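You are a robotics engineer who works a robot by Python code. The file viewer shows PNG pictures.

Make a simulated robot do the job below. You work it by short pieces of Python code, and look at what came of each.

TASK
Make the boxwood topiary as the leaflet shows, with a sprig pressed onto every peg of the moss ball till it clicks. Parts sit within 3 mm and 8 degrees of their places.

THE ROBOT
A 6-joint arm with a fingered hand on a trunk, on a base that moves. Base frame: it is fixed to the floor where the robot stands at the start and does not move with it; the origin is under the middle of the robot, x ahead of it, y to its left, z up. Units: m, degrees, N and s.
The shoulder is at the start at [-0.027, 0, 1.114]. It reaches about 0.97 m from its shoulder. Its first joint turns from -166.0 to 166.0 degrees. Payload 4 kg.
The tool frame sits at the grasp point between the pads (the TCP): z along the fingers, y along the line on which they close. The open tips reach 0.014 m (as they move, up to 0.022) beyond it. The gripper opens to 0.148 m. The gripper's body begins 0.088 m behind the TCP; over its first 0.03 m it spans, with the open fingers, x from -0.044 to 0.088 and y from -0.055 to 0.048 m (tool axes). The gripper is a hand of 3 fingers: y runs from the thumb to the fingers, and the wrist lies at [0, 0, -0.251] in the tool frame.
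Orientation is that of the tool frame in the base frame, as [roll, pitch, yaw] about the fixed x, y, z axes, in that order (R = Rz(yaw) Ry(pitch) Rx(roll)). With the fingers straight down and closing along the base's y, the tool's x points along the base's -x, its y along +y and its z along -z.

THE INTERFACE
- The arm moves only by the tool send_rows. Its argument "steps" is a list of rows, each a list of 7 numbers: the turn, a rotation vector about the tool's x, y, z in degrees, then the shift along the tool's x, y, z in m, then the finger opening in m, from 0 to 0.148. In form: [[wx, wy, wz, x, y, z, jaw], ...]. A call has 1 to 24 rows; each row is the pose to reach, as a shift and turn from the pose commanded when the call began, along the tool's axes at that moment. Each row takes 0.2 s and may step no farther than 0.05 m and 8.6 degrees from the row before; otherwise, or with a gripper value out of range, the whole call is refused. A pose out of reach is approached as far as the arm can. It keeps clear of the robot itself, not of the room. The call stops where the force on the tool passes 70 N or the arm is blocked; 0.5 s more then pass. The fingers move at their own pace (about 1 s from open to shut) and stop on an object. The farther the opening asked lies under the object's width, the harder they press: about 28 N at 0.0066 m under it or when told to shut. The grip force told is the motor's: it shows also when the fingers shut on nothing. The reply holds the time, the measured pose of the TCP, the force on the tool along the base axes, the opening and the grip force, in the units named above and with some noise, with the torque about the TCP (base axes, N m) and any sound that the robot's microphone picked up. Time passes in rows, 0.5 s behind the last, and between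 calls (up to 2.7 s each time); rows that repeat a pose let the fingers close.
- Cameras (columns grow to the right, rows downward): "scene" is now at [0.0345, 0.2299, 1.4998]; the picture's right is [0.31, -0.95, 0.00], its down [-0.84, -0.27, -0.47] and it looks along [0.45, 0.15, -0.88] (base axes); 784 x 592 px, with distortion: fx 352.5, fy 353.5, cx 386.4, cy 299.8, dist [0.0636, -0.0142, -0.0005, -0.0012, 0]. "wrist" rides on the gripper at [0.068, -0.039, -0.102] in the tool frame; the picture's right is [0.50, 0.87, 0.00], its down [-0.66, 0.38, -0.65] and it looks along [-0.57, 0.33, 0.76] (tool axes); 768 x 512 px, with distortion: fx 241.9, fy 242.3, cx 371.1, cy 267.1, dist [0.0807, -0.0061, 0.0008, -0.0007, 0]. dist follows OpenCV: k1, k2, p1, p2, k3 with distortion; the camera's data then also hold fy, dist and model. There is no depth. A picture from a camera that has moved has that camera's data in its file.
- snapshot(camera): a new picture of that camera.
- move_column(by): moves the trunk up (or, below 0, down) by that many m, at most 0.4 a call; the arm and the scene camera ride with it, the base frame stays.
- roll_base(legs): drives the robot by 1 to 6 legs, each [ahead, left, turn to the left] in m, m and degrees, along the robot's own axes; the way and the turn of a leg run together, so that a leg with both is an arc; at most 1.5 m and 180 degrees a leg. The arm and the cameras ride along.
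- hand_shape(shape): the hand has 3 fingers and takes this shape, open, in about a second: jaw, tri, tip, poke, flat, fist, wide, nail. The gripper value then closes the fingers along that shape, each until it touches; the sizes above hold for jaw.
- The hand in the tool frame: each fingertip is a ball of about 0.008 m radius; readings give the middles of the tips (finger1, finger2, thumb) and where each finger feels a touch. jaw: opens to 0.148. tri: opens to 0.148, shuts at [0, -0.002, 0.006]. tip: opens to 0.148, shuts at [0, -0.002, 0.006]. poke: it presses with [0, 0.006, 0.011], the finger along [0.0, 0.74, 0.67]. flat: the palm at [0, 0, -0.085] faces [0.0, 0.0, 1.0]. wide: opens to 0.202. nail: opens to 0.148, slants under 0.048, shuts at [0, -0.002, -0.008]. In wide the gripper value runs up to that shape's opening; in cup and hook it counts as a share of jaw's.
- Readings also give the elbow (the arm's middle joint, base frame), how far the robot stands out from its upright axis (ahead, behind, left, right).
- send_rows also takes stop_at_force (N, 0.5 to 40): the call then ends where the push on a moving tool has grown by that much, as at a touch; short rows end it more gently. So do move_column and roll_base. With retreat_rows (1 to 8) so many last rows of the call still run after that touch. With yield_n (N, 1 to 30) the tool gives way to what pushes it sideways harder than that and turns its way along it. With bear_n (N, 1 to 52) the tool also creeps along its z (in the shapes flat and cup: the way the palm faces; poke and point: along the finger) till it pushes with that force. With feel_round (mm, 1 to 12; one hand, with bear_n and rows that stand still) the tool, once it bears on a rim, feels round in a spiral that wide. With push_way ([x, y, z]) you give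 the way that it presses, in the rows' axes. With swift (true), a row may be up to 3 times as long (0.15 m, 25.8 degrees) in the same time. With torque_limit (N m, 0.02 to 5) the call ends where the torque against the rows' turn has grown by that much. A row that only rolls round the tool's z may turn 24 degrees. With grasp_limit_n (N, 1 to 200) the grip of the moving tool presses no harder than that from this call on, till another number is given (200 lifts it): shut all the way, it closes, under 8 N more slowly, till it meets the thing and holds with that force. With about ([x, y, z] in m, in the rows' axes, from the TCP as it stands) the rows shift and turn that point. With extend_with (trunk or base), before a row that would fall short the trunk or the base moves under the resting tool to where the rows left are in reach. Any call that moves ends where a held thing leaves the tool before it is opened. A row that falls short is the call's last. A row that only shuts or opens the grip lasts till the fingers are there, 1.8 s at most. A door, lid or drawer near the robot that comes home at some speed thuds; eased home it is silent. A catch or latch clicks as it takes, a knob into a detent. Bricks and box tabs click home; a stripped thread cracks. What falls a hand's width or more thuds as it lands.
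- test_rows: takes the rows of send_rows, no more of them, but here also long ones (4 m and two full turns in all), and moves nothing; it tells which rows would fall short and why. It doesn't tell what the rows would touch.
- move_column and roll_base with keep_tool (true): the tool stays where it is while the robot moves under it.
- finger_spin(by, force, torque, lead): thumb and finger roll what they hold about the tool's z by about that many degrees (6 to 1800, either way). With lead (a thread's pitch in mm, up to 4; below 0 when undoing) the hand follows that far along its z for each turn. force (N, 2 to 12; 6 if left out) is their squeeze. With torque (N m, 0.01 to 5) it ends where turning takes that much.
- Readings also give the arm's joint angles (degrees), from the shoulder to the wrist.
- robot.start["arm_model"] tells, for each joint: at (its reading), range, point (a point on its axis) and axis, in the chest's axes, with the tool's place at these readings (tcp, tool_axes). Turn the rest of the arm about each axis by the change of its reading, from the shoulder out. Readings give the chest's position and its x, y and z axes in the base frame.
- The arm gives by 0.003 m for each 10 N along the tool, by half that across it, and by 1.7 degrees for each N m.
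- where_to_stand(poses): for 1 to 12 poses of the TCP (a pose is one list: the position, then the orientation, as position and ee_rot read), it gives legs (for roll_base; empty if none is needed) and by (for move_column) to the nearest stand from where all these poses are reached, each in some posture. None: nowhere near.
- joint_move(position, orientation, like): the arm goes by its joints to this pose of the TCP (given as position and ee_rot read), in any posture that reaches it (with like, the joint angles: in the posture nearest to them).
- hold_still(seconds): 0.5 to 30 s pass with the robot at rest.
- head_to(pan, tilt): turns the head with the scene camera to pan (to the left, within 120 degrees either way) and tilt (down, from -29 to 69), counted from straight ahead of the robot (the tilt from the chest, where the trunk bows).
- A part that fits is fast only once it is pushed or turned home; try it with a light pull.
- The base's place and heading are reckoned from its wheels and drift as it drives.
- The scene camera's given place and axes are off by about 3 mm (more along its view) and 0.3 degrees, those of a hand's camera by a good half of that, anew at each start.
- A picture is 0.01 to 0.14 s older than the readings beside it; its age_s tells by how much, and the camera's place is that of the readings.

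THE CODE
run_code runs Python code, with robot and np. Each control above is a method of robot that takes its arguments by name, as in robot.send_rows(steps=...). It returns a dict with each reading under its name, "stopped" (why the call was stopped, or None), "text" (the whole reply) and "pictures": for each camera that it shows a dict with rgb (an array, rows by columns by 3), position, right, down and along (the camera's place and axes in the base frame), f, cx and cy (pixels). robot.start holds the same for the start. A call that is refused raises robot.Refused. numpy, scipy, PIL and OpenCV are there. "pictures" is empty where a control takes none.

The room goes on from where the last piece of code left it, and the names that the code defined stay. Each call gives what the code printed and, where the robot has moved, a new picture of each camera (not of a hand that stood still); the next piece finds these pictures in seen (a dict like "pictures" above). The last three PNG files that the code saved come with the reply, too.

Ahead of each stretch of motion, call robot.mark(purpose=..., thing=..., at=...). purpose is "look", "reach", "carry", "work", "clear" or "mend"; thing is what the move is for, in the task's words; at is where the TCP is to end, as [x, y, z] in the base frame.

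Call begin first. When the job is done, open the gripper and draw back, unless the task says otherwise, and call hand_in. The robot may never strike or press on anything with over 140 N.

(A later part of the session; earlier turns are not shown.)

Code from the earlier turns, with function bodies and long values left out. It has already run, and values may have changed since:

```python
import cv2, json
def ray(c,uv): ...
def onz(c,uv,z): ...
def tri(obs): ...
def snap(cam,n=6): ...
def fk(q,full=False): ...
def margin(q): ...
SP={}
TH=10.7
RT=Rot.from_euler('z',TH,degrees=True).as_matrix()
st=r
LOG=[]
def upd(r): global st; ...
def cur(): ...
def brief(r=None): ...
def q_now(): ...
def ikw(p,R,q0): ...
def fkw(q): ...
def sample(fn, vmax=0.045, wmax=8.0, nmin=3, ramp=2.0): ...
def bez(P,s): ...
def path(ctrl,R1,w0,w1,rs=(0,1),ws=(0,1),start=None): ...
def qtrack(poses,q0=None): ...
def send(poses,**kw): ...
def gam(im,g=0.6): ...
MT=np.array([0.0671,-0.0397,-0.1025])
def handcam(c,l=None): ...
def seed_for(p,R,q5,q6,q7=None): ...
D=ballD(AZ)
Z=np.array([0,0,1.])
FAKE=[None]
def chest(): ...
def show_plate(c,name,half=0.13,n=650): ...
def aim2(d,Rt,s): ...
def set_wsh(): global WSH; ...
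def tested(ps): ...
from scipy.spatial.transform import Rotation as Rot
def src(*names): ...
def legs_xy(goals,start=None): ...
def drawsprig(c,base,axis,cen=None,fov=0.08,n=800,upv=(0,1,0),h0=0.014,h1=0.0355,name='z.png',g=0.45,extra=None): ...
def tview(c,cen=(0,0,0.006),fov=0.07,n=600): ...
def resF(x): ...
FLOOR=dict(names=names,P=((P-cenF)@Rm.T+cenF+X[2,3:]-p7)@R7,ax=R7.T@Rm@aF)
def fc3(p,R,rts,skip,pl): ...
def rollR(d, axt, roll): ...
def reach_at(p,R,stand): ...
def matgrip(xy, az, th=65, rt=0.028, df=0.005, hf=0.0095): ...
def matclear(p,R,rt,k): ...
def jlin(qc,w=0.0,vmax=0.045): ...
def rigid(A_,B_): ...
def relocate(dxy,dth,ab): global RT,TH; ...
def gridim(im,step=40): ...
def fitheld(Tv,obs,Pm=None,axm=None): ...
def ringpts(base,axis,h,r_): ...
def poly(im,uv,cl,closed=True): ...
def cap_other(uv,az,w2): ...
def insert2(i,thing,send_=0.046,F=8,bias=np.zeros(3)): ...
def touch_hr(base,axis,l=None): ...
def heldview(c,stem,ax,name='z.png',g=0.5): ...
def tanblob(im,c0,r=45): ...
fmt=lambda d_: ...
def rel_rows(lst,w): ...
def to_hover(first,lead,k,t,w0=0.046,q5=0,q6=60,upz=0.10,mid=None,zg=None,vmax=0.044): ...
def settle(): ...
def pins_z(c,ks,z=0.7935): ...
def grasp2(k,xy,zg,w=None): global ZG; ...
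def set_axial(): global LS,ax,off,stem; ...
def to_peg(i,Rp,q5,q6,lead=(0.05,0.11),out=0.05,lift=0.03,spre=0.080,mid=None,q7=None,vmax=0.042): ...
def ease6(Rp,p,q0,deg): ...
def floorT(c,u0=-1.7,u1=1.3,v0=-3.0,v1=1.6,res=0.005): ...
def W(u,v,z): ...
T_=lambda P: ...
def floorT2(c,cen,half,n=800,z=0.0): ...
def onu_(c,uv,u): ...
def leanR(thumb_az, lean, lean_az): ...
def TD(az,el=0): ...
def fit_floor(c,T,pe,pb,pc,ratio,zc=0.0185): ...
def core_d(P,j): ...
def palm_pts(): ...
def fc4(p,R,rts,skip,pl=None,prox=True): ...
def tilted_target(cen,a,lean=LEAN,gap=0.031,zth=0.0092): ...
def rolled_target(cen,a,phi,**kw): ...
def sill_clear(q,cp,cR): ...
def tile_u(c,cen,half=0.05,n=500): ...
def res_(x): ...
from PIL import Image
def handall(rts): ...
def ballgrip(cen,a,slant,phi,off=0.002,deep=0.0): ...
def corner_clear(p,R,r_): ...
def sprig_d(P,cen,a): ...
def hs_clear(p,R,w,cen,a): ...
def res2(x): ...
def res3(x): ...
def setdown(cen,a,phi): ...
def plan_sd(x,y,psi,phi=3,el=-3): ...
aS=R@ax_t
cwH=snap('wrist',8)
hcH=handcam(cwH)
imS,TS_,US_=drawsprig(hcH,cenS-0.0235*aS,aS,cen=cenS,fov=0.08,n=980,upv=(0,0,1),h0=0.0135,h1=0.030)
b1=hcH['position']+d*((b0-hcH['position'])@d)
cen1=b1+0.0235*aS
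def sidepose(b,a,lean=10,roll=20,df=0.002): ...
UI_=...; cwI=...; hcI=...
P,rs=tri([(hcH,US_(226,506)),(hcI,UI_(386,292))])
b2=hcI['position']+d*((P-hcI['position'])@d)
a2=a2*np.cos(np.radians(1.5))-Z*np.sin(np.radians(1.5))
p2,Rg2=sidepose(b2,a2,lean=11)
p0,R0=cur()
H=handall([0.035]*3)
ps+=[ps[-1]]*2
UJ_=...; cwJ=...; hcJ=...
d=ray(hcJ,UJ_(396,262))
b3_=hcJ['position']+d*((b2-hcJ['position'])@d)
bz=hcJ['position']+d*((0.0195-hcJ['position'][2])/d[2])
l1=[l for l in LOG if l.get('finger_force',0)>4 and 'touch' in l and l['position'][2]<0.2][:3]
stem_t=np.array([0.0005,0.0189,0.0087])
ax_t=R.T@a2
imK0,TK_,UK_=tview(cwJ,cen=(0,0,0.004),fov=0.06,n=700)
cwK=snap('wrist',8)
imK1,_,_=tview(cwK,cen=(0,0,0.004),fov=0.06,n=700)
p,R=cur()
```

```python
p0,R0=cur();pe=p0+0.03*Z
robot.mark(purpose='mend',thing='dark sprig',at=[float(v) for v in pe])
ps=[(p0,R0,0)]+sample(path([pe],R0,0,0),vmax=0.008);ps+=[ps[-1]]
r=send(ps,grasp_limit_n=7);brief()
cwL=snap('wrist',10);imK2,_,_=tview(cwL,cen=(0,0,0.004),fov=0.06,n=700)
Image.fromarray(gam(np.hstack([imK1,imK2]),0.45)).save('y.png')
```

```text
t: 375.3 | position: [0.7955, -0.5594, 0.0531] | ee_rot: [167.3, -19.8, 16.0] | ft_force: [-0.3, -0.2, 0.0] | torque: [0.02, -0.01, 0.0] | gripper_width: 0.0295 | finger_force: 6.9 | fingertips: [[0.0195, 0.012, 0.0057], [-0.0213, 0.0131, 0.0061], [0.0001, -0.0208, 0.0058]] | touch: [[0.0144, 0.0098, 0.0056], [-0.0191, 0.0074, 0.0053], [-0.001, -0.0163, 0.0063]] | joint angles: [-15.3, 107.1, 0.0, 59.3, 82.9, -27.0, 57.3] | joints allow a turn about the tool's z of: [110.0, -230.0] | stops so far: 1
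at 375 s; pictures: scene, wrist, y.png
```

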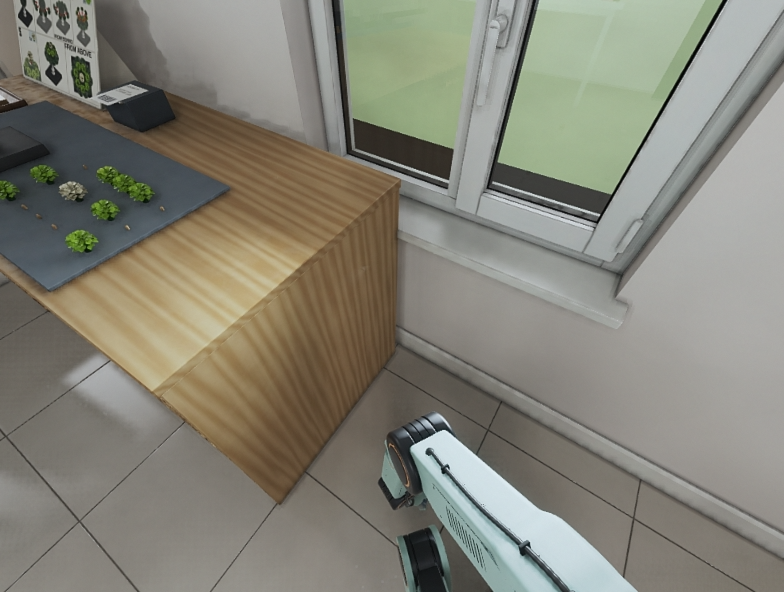

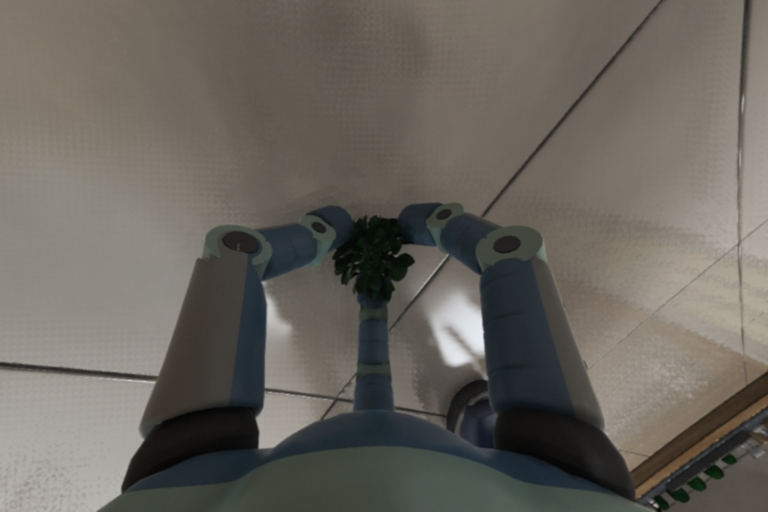

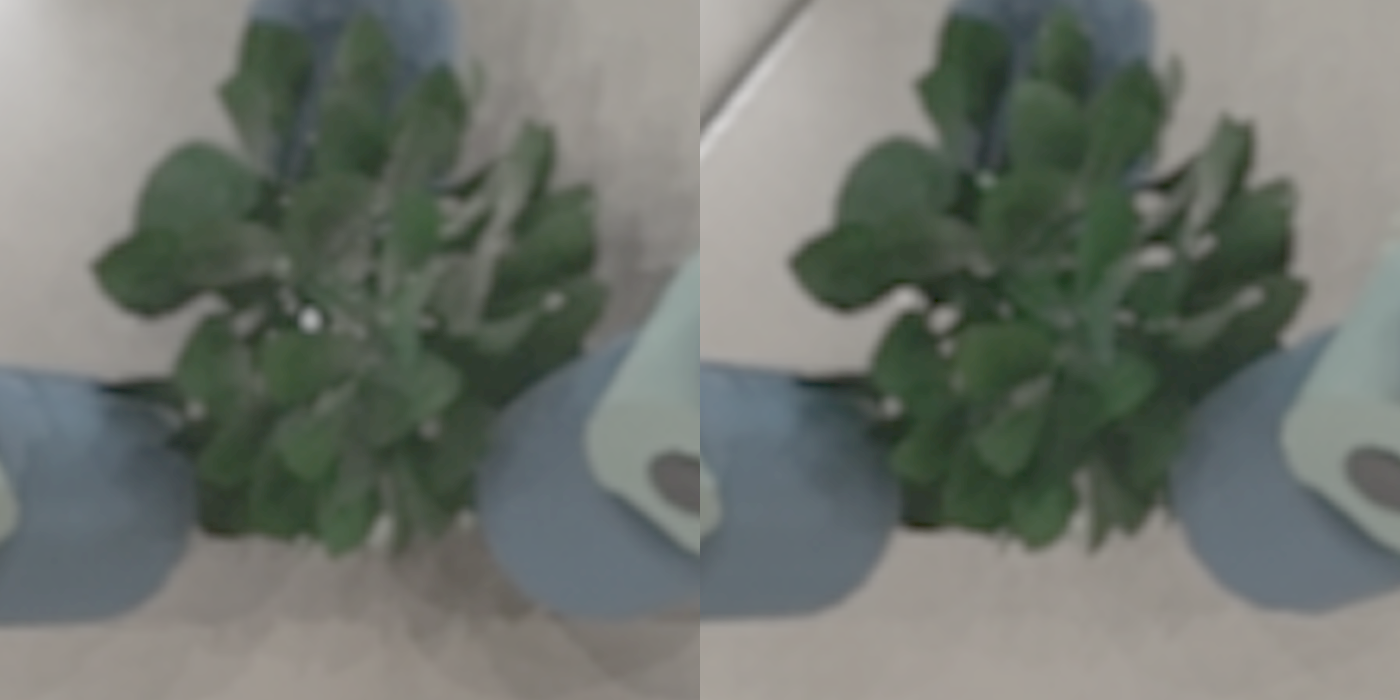

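```python
p0,R0=cur()
robot.mark(purpose='mend',thing='dark sprig',at=[float(v) for v in p0+0.316*Z])
r=upd(robot.move_column(by=0.316));print(r['text'])
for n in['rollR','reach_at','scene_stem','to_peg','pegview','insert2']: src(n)
```

```text
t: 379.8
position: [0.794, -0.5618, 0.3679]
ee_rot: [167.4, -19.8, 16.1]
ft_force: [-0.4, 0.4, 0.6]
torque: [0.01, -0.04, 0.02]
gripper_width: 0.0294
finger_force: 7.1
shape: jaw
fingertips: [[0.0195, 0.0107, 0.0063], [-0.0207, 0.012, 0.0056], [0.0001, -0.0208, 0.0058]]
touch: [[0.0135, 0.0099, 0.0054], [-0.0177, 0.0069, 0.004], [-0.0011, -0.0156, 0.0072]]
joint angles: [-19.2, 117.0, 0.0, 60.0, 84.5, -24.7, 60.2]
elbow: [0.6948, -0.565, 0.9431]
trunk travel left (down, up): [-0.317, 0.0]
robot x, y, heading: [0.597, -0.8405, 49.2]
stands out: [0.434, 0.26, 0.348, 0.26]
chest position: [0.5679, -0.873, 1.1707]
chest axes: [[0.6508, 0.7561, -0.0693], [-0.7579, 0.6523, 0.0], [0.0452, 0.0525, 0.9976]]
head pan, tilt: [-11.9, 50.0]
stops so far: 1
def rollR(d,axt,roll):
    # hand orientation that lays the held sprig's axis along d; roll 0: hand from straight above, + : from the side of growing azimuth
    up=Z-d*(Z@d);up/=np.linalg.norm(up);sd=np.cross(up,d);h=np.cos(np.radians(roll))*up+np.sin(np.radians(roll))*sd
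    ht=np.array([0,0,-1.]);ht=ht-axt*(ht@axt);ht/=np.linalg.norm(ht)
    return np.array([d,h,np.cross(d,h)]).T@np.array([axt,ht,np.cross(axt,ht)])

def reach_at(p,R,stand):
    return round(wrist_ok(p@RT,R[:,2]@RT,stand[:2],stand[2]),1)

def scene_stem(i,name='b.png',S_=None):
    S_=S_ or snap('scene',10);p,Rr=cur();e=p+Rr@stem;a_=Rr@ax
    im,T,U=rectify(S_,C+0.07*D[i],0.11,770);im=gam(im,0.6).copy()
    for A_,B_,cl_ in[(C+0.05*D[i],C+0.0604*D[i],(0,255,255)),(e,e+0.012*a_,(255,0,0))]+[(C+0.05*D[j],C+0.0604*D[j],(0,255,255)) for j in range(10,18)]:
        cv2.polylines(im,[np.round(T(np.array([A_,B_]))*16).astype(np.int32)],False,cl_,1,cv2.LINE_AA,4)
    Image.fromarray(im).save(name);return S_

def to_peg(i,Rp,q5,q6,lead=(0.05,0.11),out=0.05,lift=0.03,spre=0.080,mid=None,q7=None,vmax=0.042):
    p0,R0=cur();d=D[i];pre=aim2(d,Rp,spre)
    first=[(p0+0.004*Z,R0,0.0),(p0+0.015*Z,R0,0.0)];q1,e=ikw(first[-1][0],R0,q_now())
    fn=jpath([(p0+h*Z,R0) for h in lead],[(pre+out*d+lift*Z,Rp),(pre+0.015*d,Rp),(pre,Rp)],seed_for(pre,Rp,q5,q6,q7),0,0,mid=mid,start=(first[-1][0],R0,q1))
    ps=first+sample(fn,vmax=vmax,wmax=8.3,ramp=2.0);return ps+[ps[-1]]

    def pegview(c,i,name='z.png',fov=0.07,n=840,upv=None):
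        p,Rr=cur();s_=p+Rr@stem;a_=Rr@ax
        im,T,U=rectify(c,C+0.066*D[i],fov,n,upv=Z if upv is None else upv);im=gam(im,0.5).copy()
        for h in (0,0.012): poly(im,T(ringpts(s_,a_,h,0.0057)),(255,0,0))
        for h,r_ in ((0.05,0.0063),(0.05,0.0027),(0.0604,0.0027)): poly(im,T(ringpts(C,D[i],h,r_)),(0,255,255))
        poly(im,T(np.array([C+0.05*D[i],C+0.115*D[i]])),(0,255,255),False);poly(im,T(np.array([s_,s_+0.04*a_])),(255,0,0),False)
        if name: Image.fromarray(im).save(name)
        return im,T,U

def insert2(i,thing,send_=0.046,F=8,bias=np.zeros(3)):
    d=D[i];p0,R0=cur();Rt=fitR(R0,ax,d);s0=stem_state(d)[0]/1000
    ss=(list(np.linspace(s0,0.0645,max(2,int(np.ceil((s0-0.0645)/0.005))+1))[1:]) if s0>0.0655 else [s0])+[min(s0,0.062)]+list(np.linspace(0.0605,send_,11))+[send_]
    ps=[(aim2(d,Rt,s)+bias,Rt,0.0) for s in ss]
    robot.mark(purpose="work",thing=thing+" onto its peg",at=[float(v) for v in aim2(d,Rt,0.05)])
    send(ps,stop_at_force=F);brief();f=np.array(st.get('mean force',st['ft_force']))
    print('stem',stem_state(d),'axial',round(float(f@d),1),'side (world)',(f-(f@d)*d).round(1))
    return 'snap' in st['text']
at 380 s; pictures: scene, wrist
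```

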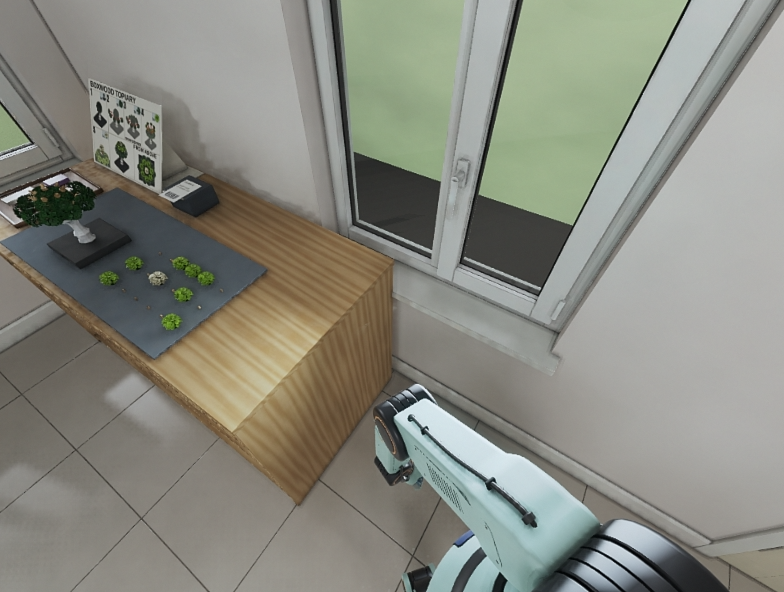

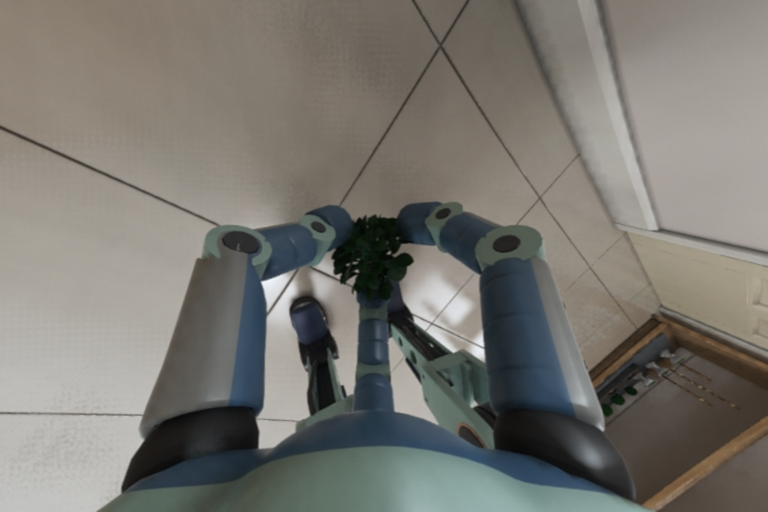

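```python
cwM=snap('wrist',10)
a_,TJ2,UJ2=tview(cwJ,cen=(0,0,0.004),fov=0.06,n=800);b_,TM2,UM2=tview(cwM,cen=(0,0,0.004),fov=0.06,n=800)
def ticks(im,step=100):
    im=im.copy()
    for x in range(0,im.shape[1],step): cv2.line(im,(x,0),(x,12),(255,255,0),1)
    for y in range(0,im.shape[0],step): cv2.line(im,(0,y),(12,y),(255,255,0),1)
    return im
Image.fromarray(ticks(gam(a_,0.42))).save('a.png');Image.fromarray(ticks(gam(b_,0.42))).save('b.png')
c_I,TI2,UI2=tview(cwI,cen=(0,0,0.008),fov=0.06,n=800)
c_H,TH2,UH2=tview(cwH,cen=(0,0,0.004),fov=0.06,n=800)
Image.fromarray(ticks(gam(c_H,0.42))).save('c.png')
```

```text
at 380 s; pictures: a.png, b.png, c.png
```

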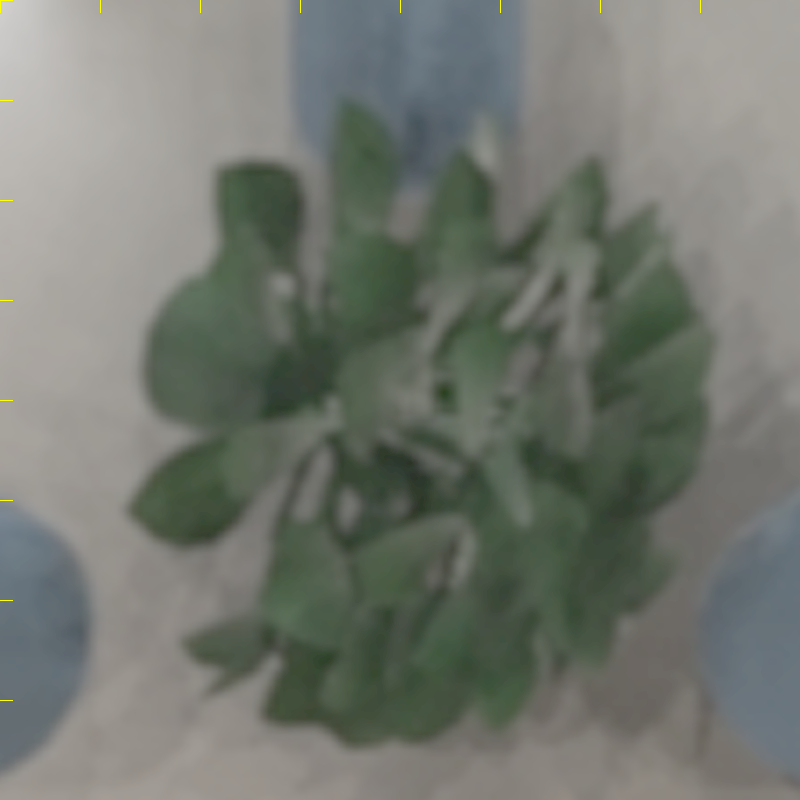

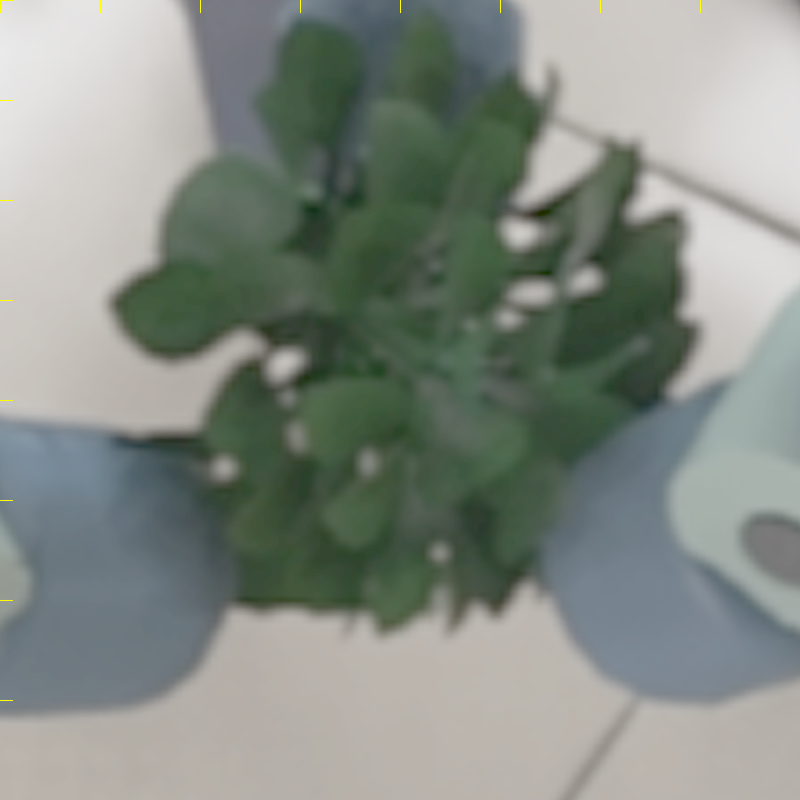

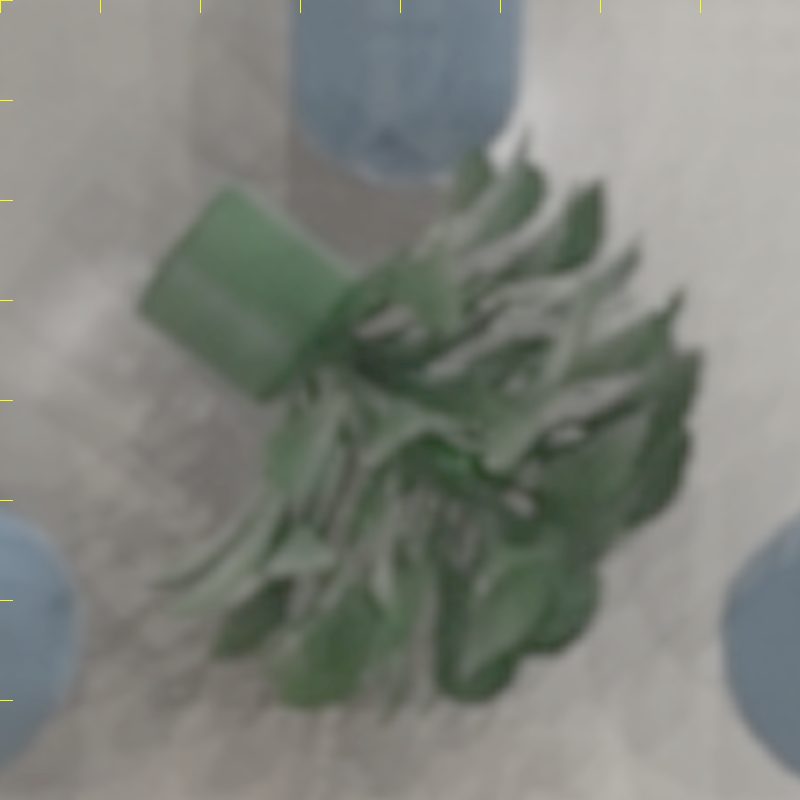

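```python
stem=np.array([-0.009,0.022,0.0065]);ax=np.array([0.22,-0.955,-0.2]);ax/=np.linalg.norm(ax)
rts=[0.0225,0.0245,0.0208]
for roll in(0,20,40,60,75,90,105,120):
    R=rollR(D[9],ax,roll);p=aim2(D[9],R,0.05)
    print(roll,fc4(p,R,rts,9),[reach_at(p,R,(0.213-WSH[0],bv-WSH[1],0)) for bv in(0.3,0.4,0.5,0.55,0.6,0.7)])
for bv in(0.5,):
    FAKE[0]=(0.213-WSH[0],bv-WSH[1],0)
    for roll in(75,90,105):
        R=rollR(D[9],ax,roll);p=aim2(D[9],R,0.05)
        for q5,q6 in((60,80),(-60,80),(120,-80),(-120,-80)):
            q=seed_for(p,R,q5,q6);q,e=ikw(p,R,q);print(roll,q.round(),round(e*1000,1),margin(q).min().round())
FAKE[0]=None
```

```text
0 ((3.6, 8), (-12.0, 8), 2.7) [np.float64(56.1), np.float64(54.3), np.float64(47.4), np.float64(45.6), np.float64(44.9), np.float64(46.8)]
20 ((0.1, 0), (-8.9, 0), 2.7) [np.float64(58.8), np.float64(45.2), np.float64(36.0), np.float64(33.1), np.float64(31.2), np.float64(30.8)]
40 ((-9.5, 0), (-15.0, 0), 2.7) [np.float64(55.2), np.float64(40.3), np.float64(29.0), np.float64(24.8), np.float64(21.8), np.float64(19.2)]
60 ((-7.2, 0), (-14.8, 0), 2.7) [np.float64(41.9), np.float64(40.2), np.float64(27.3), np.float64(22.2), np.float64(18.2), np.float64(13.7)]
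75 ((2.0, 0), (-8.2, 0), 2.7) [np.float64(29.7), np.float64(35.2), np.float64(29.7), np.float64(24.3), np.float64(20.0), np.float64(14.7)]
90 ((10.6, 0), (-0.2, 0), 2.7) [np.float64(16.8), np.float64(21.2), np.float64(23.2), np.float64(23.1), np.float64(22.3), np.float64(19.0)]
105 ((17.5, 0), (4.8, 0), 2.7) [np.float64(3.9), np.float64(7.2), np.float64(8.5), np.float64(8.3), np.float64(7.3), np.float64(3.8)]
120 ((12.5, 0), (-6.4, 0), 2.7) [np.float64(-8.4), np.float64(-6.7), np.float64(-5.8), np.float64(-6.1), np.float64(-6.9), np.float64(-9.5)]
75 [ -38.   52.  117.  -92.   77. -112.] 0.0 30.0
75 [ -38.   52.  117.  -92.   77. -112.] 0.0 30.0
75 [-38.  52. 117.  88. -77.  68.] 0.0 30.0
75 [ -38.  152.  -93. -257.  -93.  -43.] 0.0 -95.0
90 [ -39.   62.  112.  -93.   92. -104.] 0.0 23.0
90 [ -39.   62.  112.  -93.   92. -104.] 0.0 23.0
90 [-39.  62. 112.  87. -92.  76.] 0.0 23.0
90 [ -39.  156.  -88. -271.  -87.  -29.] 0.0 -107.0
105 [-38.  72. 104. -94. 106. -99.] 0.0 9.0
105 [-38.  72. 104. -94. 106. -99.] 0.0 9.0
105 [ -38.   72.  104.   86. -106.   81.] 0.0 9.0
105 [ -38.  159.  -80. -286.  -85.  -14.] 0.0 -122.0
at 380 s; pictures: none, as the robot has not moved
```

```python
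def arm_pts(q,w=0.03):
    cp,cR=chest();pp,RR,P,A=fk(q,True);P=P@cR.T+cp;p,R=fkw(q)
    L=np.r_[np.linspace(P[1],P[2],8),np.linspace(P[2],P[4],8)];H=handall([0.024]*3)
    return np.r_[L,H[:,:3]@R.T+p],np.r_[[0.065]*16,H[:,3]]
def room_clear(q):
    P,r_=arm_pts(q);Q=P@RT+WSH
    dt=np.linalg.norm(np.maximum(0,np.c_[0.44-Q[:,0],-0.335-Q[:,1],Q[:,2]-0.79]),axis=1)
    return round((dt-r_).min(),3),round((1.10-Q[:,0]-r_).min(),3)
bx,by,bh=st['robot x, y, heading'];Rb=Rot.from_euler('z',bh,degrees=True).as_matrix();B0=np.array([bx,by,0])
cam=B0+Rb@np.array([0.035,0.23,1.50]);q0=q_now()
Hh=handall([0.023]*3);rng=np.random.default_rng(0);out=[]
for it in range(6000):
    q=np.array([rng.uniform(-45,-10),rng.uniform(0,40),rng.uniform(95,135),rng.uniform(-100,-20),rng.uniform(50,100),rng.uniform(-130,-20)])
    p,R=fkw(q)
    if not 1.10<p[2]<1.25: continue
    pl=Rb.T@(p-B0);ct=R.T@(cam-p);vis=1
    for h in(0,0.006,0.012):
        s_=stem+h*ax;d=ct-s_;L=np.linalg.norm(d);d/=L;v=Hh[:,:3]-s_;t=np.clip(v@d,0,L);vis=min(vis,(np.linalg.norm(v-t[:,None]*d,axis=1)-Hh[:,3]).min())
    dw=MT-stem;dw/=np.linalg.norm(dw);an=np.degrees(np.arccos(d@dw));aa=np.degrees(np.arccos(d@ax))
    if vis>0.007 and 55<an<125 and 88<aa<125: out.append((round(L,3),q.round(),pl.round(2),round(vis,3),round(an),round(aa),np.abs(q-[-38,55,105,-93,95,-101]).sum().round()))
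print(len(out))
for o in sorted(out,key=lambda o:o[0]+o[-1]/1000)[:12]: print(o,min(room_clear(q0+(o[1]-q0)*s)[0] for s in np.linspace(0,1,15)),min(room_clear(q0+(o[1]-q0)*s)[1] for s in np.linspace(0,1,15)))
```

```text
0
at 380 s; pictures: none, as the robot has not moved
```

```python
out=[];allr=[]
for it in range(15000):
    q=np.array([rng.uniform(-50,0),rng.uniform(-10,50),rng.uniform(85,140),rng.uniform(-110,20),rng.uniform(30,105),rng.uniform(-170,60)])
    p,R=fkw(q)
    if not 1.08<p[2]<1.28: continue
    pl=Rb.T@(p-B0);ct=R.T@(cam-p);vis=1
    for h in(0,0.006,0.012):
        s_=stem+h*ax;d=ct-s_;L=np.linalg.norm(d);d/=L;v=Hh[:,:3]-s_;t=np.clip(v@d,0,L);vis=min(vis,(np.linalg.norm(v-t[:,None]*d,axis=1)-Hh[:,3]).min())
    dw=MT-stem;dw/=np.linalg.norm(dw);an=np.degrees(np.arccos(d@dw));aa=np.degrees(np.arccos(d@ax));allr.append((vis,an,aa))
    if vis>0.004 and 45<an<135 and 88<aa<135: out.append((round(L,3),q.round(),pl.round(2),round(vis,3),round(an),round(aa),np.abs(q-[-38,55,105,-93,95,-101]).sum().round()))
print(len(out),len(allr),np.percentile(allr,[5,50,95],axis=0).round(3))
for o in sorted(out,key=lambda o:o[0]+o[-1]/1000)[:14]: print([np.round(x,3).tolist() for x in o],min(room_clear(q0+(o[1]-q0)*s)[0] for s in np.linspace(0,1,15)),min(room_clear(q0+(o[1]-q0)*s)[1] for s in np.linspace(0,1,15)))
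FAKE[0]=(0.213-WSH[0],0.5-WSH[1],0)
R=rollR(D[9],ax,98);p=aim2(D[9],R,0.075);cp,cR=chest();camp=RT@np.array([0.213-WSH[0]+0.035,0.5-WSH[1]+0.23,1.5]);ct=R.T@(camp-p);d=ct-stem;L=np.linalg.norm(d);d/=L;v=Hh[:,:3]-stem;t=np.clip(v@d,0,L)
print('at peg',L,(np.linalg.norm(v-t[:,None]*d,axis=1)-Hh[:,3]).min(),np.degrees(np.arccos(d@dw)),np.degrees(np.arccos(d@ax)),d,dw)
FAKE[0]=None
```

```text
1502 6276 [[ -0.021  10.445  26.395]
 [  0.001  38.524  71.948]
 [  0.006  80.903 126.051]]
[0.265, [-37.0, -9.0, 108.0, 5.0, 100.0, -132.0], [0.18, 0.16, 1.28], 0.006, 82, 128, 201.0] -0.02 0.32
[0.317, [-42.0, -2.0, 101.0, -8.0, 96.0, -99.0], [0.24, 0.18, 1.27], 0.006, 59, 107, 152.0] -0.02 0.322
[0.261, [-43.0, -4.0, 102.0, 7.0, 98.0, -144.0], [0.19, 0.22, 1.28], 0.006, 85, 131, 212.0] -0.02 0.323
[0.307, [-39.0, -9.0, 113.0, -6.0, 98.0, -123.0], [0.19, 0.12, 1.25], 0.006, 72, 119, 184.0] -0.02 0.322
[0.275, [-46.0, -8.0, 113.0, 3.0, 98.0, -139.0], [0.14, 0.18, 1.25], 0.006, 76, 121, 216.0] -0.02 0.326
[0.305, [-25.0, -3.0, 111.0, 12.0, 100.0, -109.0], [0.19, 0.15, 1.24], 0.006, 75, 122, 195.0] -0.02 0.304
[0.298, [-25.0, -3.0, 109.0, 13.0, 104.0, -88.0], [0.19, 0.15, 1.26], 0.006, 64, 107, 203.0] -0.02 0.302
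[0.324, [-48.0, -1.0, 107.0, -19.0, 100.0, -137.0], [0.23, 0.14, 1.25], 0.006, 72, 118, 183.0] -0.02 0.327
[0.341, [-37.0, 10.0, 115.0, 8.0, 103.0, -103.0], [0.15, 0.16, 1.18], 0.006, 67, 111, 167.0] -0.013 0.327
[0.295, [-32.0, -4.0, 102.0, 13.0, 90.0, -136.0], [0.24, 0.22, 1.28], 0.006, 85, 133, 214.0] -0.02 0.314
[0.318, [-45.0, -10.0, 120.0, 2.0, 86.0, -97.0], [0.16, 0.18, 1.21], 0.006, 54, 102, 193.0] -0.02 0.324
[0.348, [-33.0, 8.0, 108.0, 13.0, 96.0, -102.0], [0.2, 0.2, 1.19], 0.006, 65, 110, 163.0] -0.02 0.325
[0.347, [-42.0, 13.0, 92.0, 10.0, 97.0, -102.0], [0.24, 0.28, 1.22], 0.006, 63, 106, 165.0] -0.025 0.326
[0.325, [-38.0, -1.0, 126.0, 3.0, 105.0, -96.0], [0.1, 0.1, 1.21], 0.006, 58, 105, 187.0] -0.011 0.327
at peg 0.7280340310407345 0.007498516545607134 56.36613479109874 99.48010638281875 [ 0.7668  0.4459 -0.4617] [ 0.5193 -0.421  -0.7437]
at 380 s; pictures: none, as the robot has not moved
```

```python
def jbez(qs,w=0.0,vmax=0.045,wmax=8.0):
    p0,R0=cur();q0,e=ikw(p0,R0,q_now());Q=[q0]+[np.array(q,float) for q in qs]
    f=lambda s:(*fkw(bez(Q,s)),w);f.Q=Q
    return sample(f,vmax=vmax,wmax=wmax),Q
for qc,qm in(([-30,28,112,-60,75,-90],[15,70,115,20,20,-10]),([-30,28,112,-60,75,-90],[5,70,125,20,30,-10]),([-25,22,112,-45,70,-80],[5,60,120,20,30,-10]),([-25,22,112,-45,70,-80],[-5,65,125,20,40,-10])):
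    ps,Q=jbez([qm,qc]);p,R=fkw(Q[-1]);cl=np.array([room_clear(bez(Q,s)) for s in np.linspace(0,1,25)])
    pl=np.array([Rb.T@(x[0]-B0) for x in ps]);P,r_=arm_pts(Q[-1])
    print(len(ps),(Rb.T@(p-B0)).round(2),cl.min(0),pl[:,0].min().round(2),pl[:,0].max().round(2),(P[:,2]-r_).min().round(2),np.abs(np.diff(qtrack(ps)[:,:6],axis=0)).max().round(),qtrack(ps)[-1].round())
    tested(ps[:24])
```

```text
39 [0.44 0.02 1.08] [0.178 0.252] 0.32 0.44 1.05 5.0 [-30.  28. 112. -60.  75. -90.   0.]
would fall short: row 24 (row 24: joint 4 at its end (1 is at the shoulder); short by 0.013 m and 258.0 degrees; another posture of the arm reaches the last pose; with extend_with the robot looks for a place from which the rows are in reach)
39 [0.44 0.02 1.08] [0.187 0.264] 0.26 0.44 1.05 5.0 [-30.  28. 112. -60.  75. -90.   0.]
every row is in reach
36 [0.41 0.02 1.08] [0.143 0.265] 0.33 0.41 1.05 4.0 [-25.  22. 112. -45.  70. -80.   0.]
every row is in reach
36 [0.41 0.02 1.08] [0.156 0.275] 0.27 0.41 1.05 5.0 [-25.  22. 112. -45.  70. -80.   0.]
every row is in reach
at 380 s; pictures: scene, wrist
```

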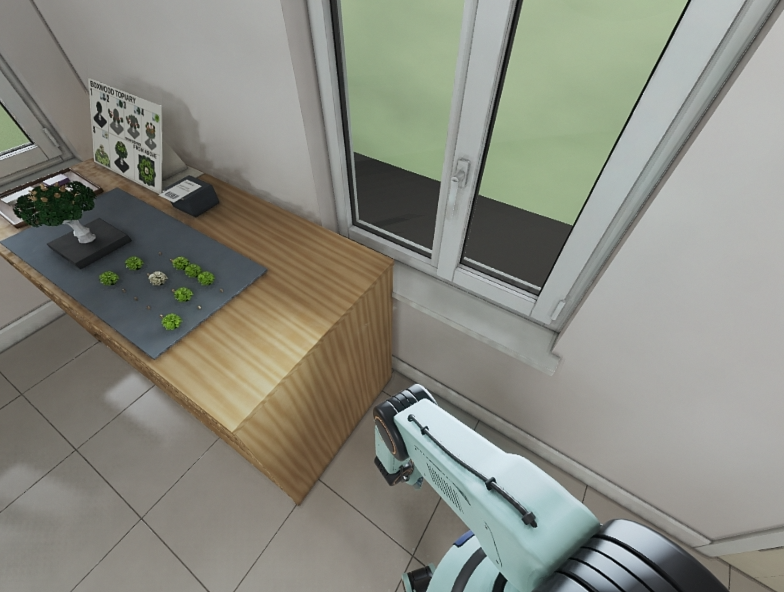

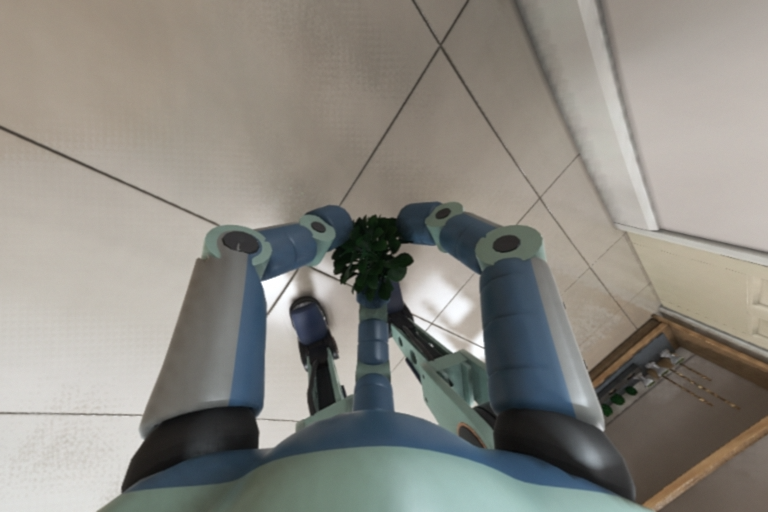

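```python
ps,Q=jbez([[5,60,120,20,30,-10],[-25,22,112,-45,70,-80]]);print(qtrack(ps)[23].round())
robot.mark(purpose='mend',thing='dark sprig',at=[float(v) for v in ps[-1][0]])
if tested(ps[:24]):
    r=send(ps[:24]);print(st['joint angles'],st['stopped'],st['gripper_width'])
    if st['stopped'] is None and st['joint angles'][5]>0:
        r=send(ps[24:]);brief()
cwN=snap('wrist',8);b2_,_,_=tview(cwN,cen=(0,0,0.004),fov=0.06,n=800)
Image.fromarray(gam(np.hstack([b_,b2_]),0.45)).save('y.png')
```

```text
[-11.  49. 110.  -3.  42. -34.   0.]
every row is in reach
[-10.9, 48.8, 0.0, 109.6, -2.4, 42.8, -34.5] None 0.0285
t: 387.9 | position: [0.8492, -0.5162, 1.0815] | ee_rot: [-142.9, -25.8, -97.6] | ft_force: [-0.2, -0.4, -0.3] | torque: [0.0, 0.01, 0.04] | gripper_width: 0.0282 | finger_force: 7.1 | fingertips: [[0.0196, 0.01, 0.0065], [-0.0207, 0.012, 0.0056], [0.0001, -0.0208, 0.0058]] | touch: [[0.0135, 0.0087, 0.0065], [-0.0183, 0.0066, 0.0054], [-0.0013, -0.0162, 0.0068]] | joint angles: [-25.5, 21.5, 0.0, 112.2, -44.8, 70.4, -79.7] | joints allow a turn about the tool's z of: [250.0, -90.0] | stops so far: 1
at 388 s; pictures: scene, wrist, y.png
```

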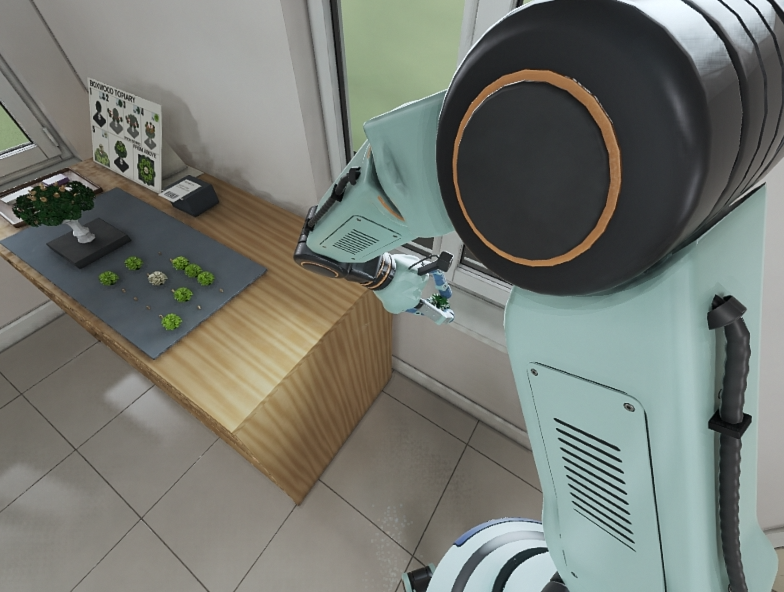

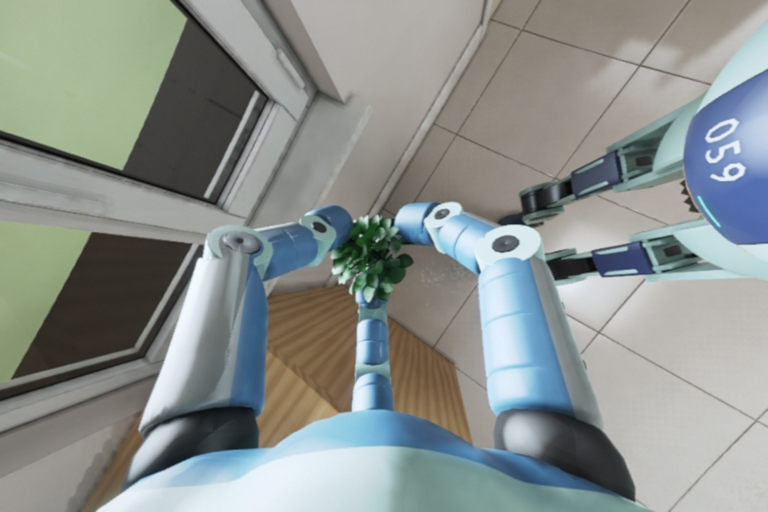

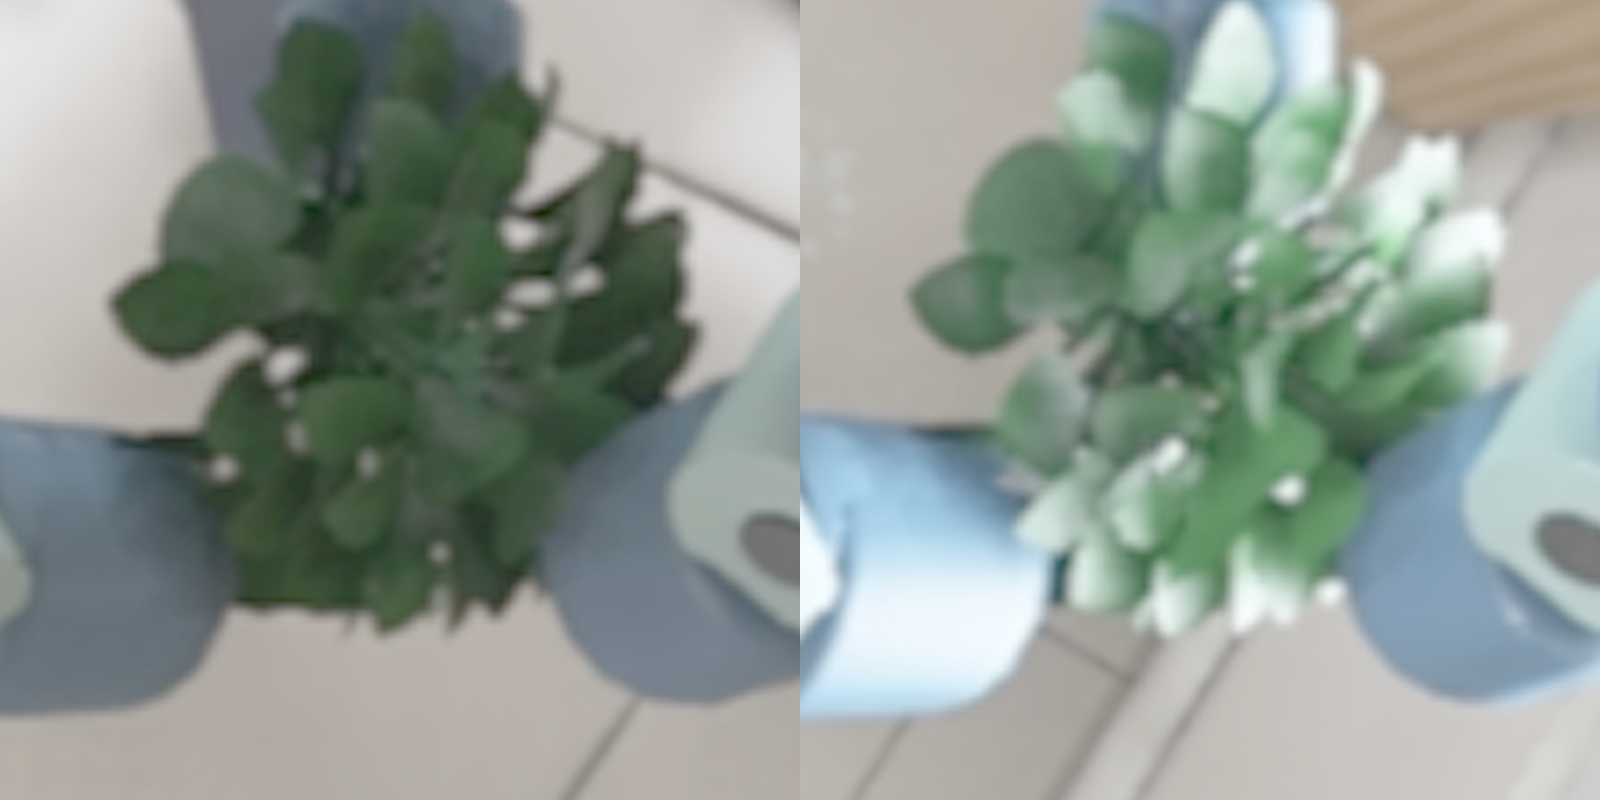

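```python
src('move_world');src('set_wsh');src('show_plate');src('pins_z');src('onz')
S=snap('scene',8)
def sprig_px(S,uv,rad=14,cream=False):
    im=S['rgb'].astype(float);uv=np.array(uv,float)
    yy,xx=np.mgrid[:im.shape[0],:im.shape[1]]
    m=np.clip((im[...,1]-im[...,2]+4)/14,0,1)*(im[...,1]>im[...,0]-6)
    for it in range(4):
        w=m*(np.hypot(xx-uv[0],yy-uv[1])<rad);uv=np.array([(w*xx).sum(),(w*yy).sum()])/w.sum()
    return uv
obs={(2,0):(108,278),(1,0):(134,263),(1,4):(182,295),(2,5):(171,321)}
obs={k:sprig_px(S,v) for k,v in obs.items()};obs.update({(1,2):np.array([157,279.]),(0,2):np.array([180,263.]),(0,4):np.array([206,278.])})
A_=np.array([SP[k][:2] for k in obs]);B_=np.array([onz(S,v,0.812)[:2] for v in obs.values()])
dxy,dth,ab,rs=rigid(A_,B_);print(dxy,dth,(rs*1000).round(1))
```

```text
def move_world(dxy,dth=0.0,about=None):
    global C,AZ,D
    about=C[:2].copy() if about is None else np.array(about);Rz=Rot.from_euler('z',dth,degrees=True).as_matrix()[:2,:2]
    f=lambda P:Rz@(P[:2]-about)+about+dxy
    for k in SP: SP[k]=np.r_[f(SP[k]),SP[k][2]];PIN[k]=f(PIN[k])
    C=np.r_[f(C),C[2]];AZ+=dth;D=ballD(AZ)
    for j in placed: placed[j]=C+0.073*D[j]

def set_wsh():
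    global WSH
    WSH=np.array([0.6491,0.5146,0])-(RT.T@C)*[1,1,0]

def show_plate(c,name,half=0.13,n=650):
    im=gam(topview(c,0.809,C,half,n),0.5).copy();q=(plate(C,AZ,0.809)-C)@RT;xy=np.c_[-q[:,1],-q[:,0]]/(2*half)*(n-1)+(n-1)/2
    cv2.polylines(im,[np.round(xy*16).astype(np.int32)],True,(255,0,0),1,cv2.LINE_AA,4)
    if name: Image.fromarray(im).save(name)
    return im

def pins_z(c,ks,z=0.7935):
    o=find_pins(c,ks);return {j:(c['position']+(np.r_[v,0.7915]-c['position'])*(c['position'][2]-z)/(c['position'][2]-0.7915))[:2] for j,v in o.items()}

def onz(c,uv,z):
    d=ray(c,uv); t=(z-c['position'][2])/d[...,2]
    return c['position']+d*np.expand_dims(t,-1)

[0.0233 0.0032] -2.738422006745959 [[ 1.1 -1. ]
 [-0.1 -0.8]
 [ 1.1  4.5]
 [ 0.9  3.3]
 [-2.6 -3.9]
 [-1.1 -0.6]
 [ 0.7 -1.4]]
at 388 s; pictures: none, as the robot has not moved
```

```python
relocate(dxy,dth,ab)
bx,by,bh=st['robot x, y, heading'];print(T_(np.array([bx,by,0])),bh-TH,TH)
g=[(*W(0.07,-0.52,0)[:2],TH+12),(*W(0.11,0.52,0)[:2],TH)]
L=legs_xy(g);print(np.round(L,3))
p,R=cur();pl=Rot.from_euler('z',-bh,degrees=True).as_matrix()@(p-[bx,by,0])
robot.mark(purpose='mend',thing='dark sprig',at=[float(v) for v in W(0.11+pl[0],0.52+pl[1],pl[2])])
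r=upd(robot.head_to(pan=15,tilt=48))
r=upd(robot.roll_base(legs=L));brief();print(st['robot x, y, heading'])
```

```text
[ 0.526 -0.916  0.   ] 44.718102281939764 4.481897718060235
[[ -0.216   0.573 -32.718]
 [  0.149   1.032 -12.   ]]
t: 403.4 | position: [0.4885, 0.5739, 1.0814] | ee_rot: [-142.9, -25.7, -143.2] | ft_force: [-0.4, -0.3, 0.2] | torque: [-0.03, -0.01, 0.04] | gripper_width: 0.0281 | finger_force: 4.7 | fingertips: [[0.0189, 0.0116, 0.005], [-0.0212, 0.0122, 0.0064], [0.0001, -0.0208, 0.0058]] | touch: [[0.0131, 0.009, 0.0064], [-0.0179, 0.0074, 0.0048], [-0.0017, -0.0161, 0.0073]] | joint angles: [-25.5, 21.6, 0.0, 112.3, -44.8, 70.4, -79.6] | stops so far: 1
[0.0758, 0.5278, 3.8]
at 403 s; pictures: scene, wrist
```

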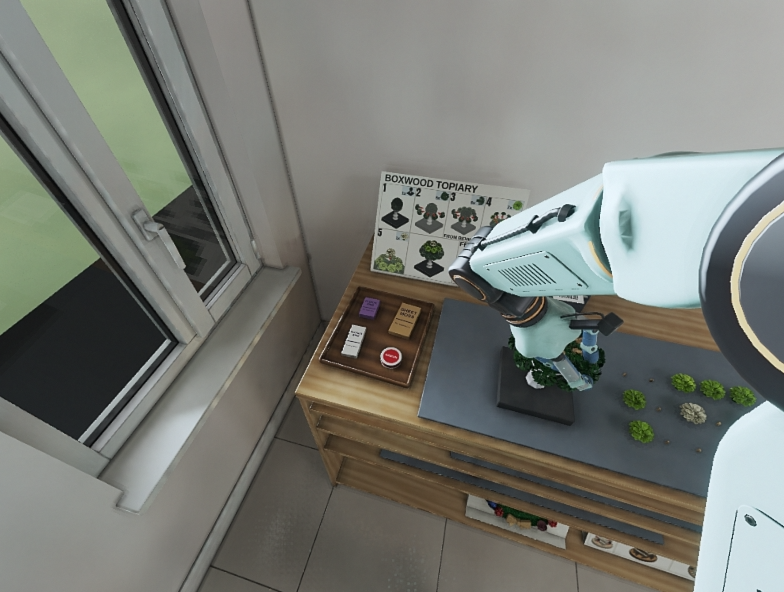

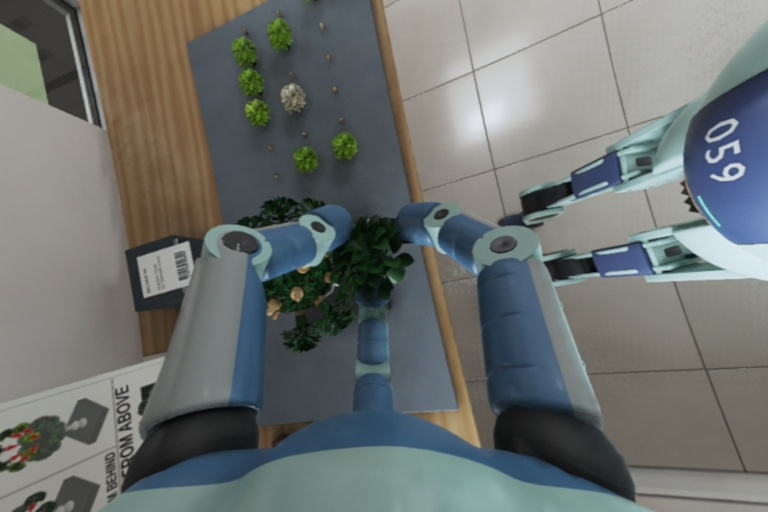

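```python
S=snap('scene',8)
obs={(2,0):(641,431),(1,0):(634,400),(0,2):(683,383),(0,3):(712,390)}
obs={k:sprig_px(S,v,15) for k,v in obs.items()};obs[(1,2)]=np.array([693,412.5])
A_=np.array([SP[k][:2] for k in obs]);B_=np.array([onz(S,v,0.812)[:2] for v in obs.values()])
dxy,dth,ab,rs=rigid(A_,B_);print(dxy,dth,(rs*1000).round(1))
relocate(dxy,dth,ab)
im=show_plate(S,'p.png')
bx,by,bh=st['robot x, y, heading'];print(T_(np.array([bx,by,0])),bh-TH,TH)
cwO=snap('wrist',8);b3_,_,_=tview(cwO,cen=(0,0,0.004),fov=0.06,n=800)
Image.fromarray(gam(np.hstack([b2_,b3_]),0.45)).save('y.png')
for uv in[(420,417),(680,489),(445,300)]: print(T_(onz(S,np.array(uv,float),0.7885)))
for uv in[(297,395),(680,508)]: print(T_(onz(S,np.array(uv,float),0.785)))
```

```text
[ 0.0091 -0.0351] -0.6627854404089955 [[-0.5  0.8]
 [-1.2  1.2]
 [ 0.3 -0.9]
 [ 0.3 -0.7]
 [ 1.1 -0.5]]
[0.103 0.518 0.   ] -0.019112277651240017 3.81911227765124
[0.499 0.761 0.788]
[0.495 0.244 0.788]
[0.87  0.76  0.788]
[0.478 1.056 0.785]
[0.461 0.251 0.785]
at 403 s; pictures: p.png, y.png
```

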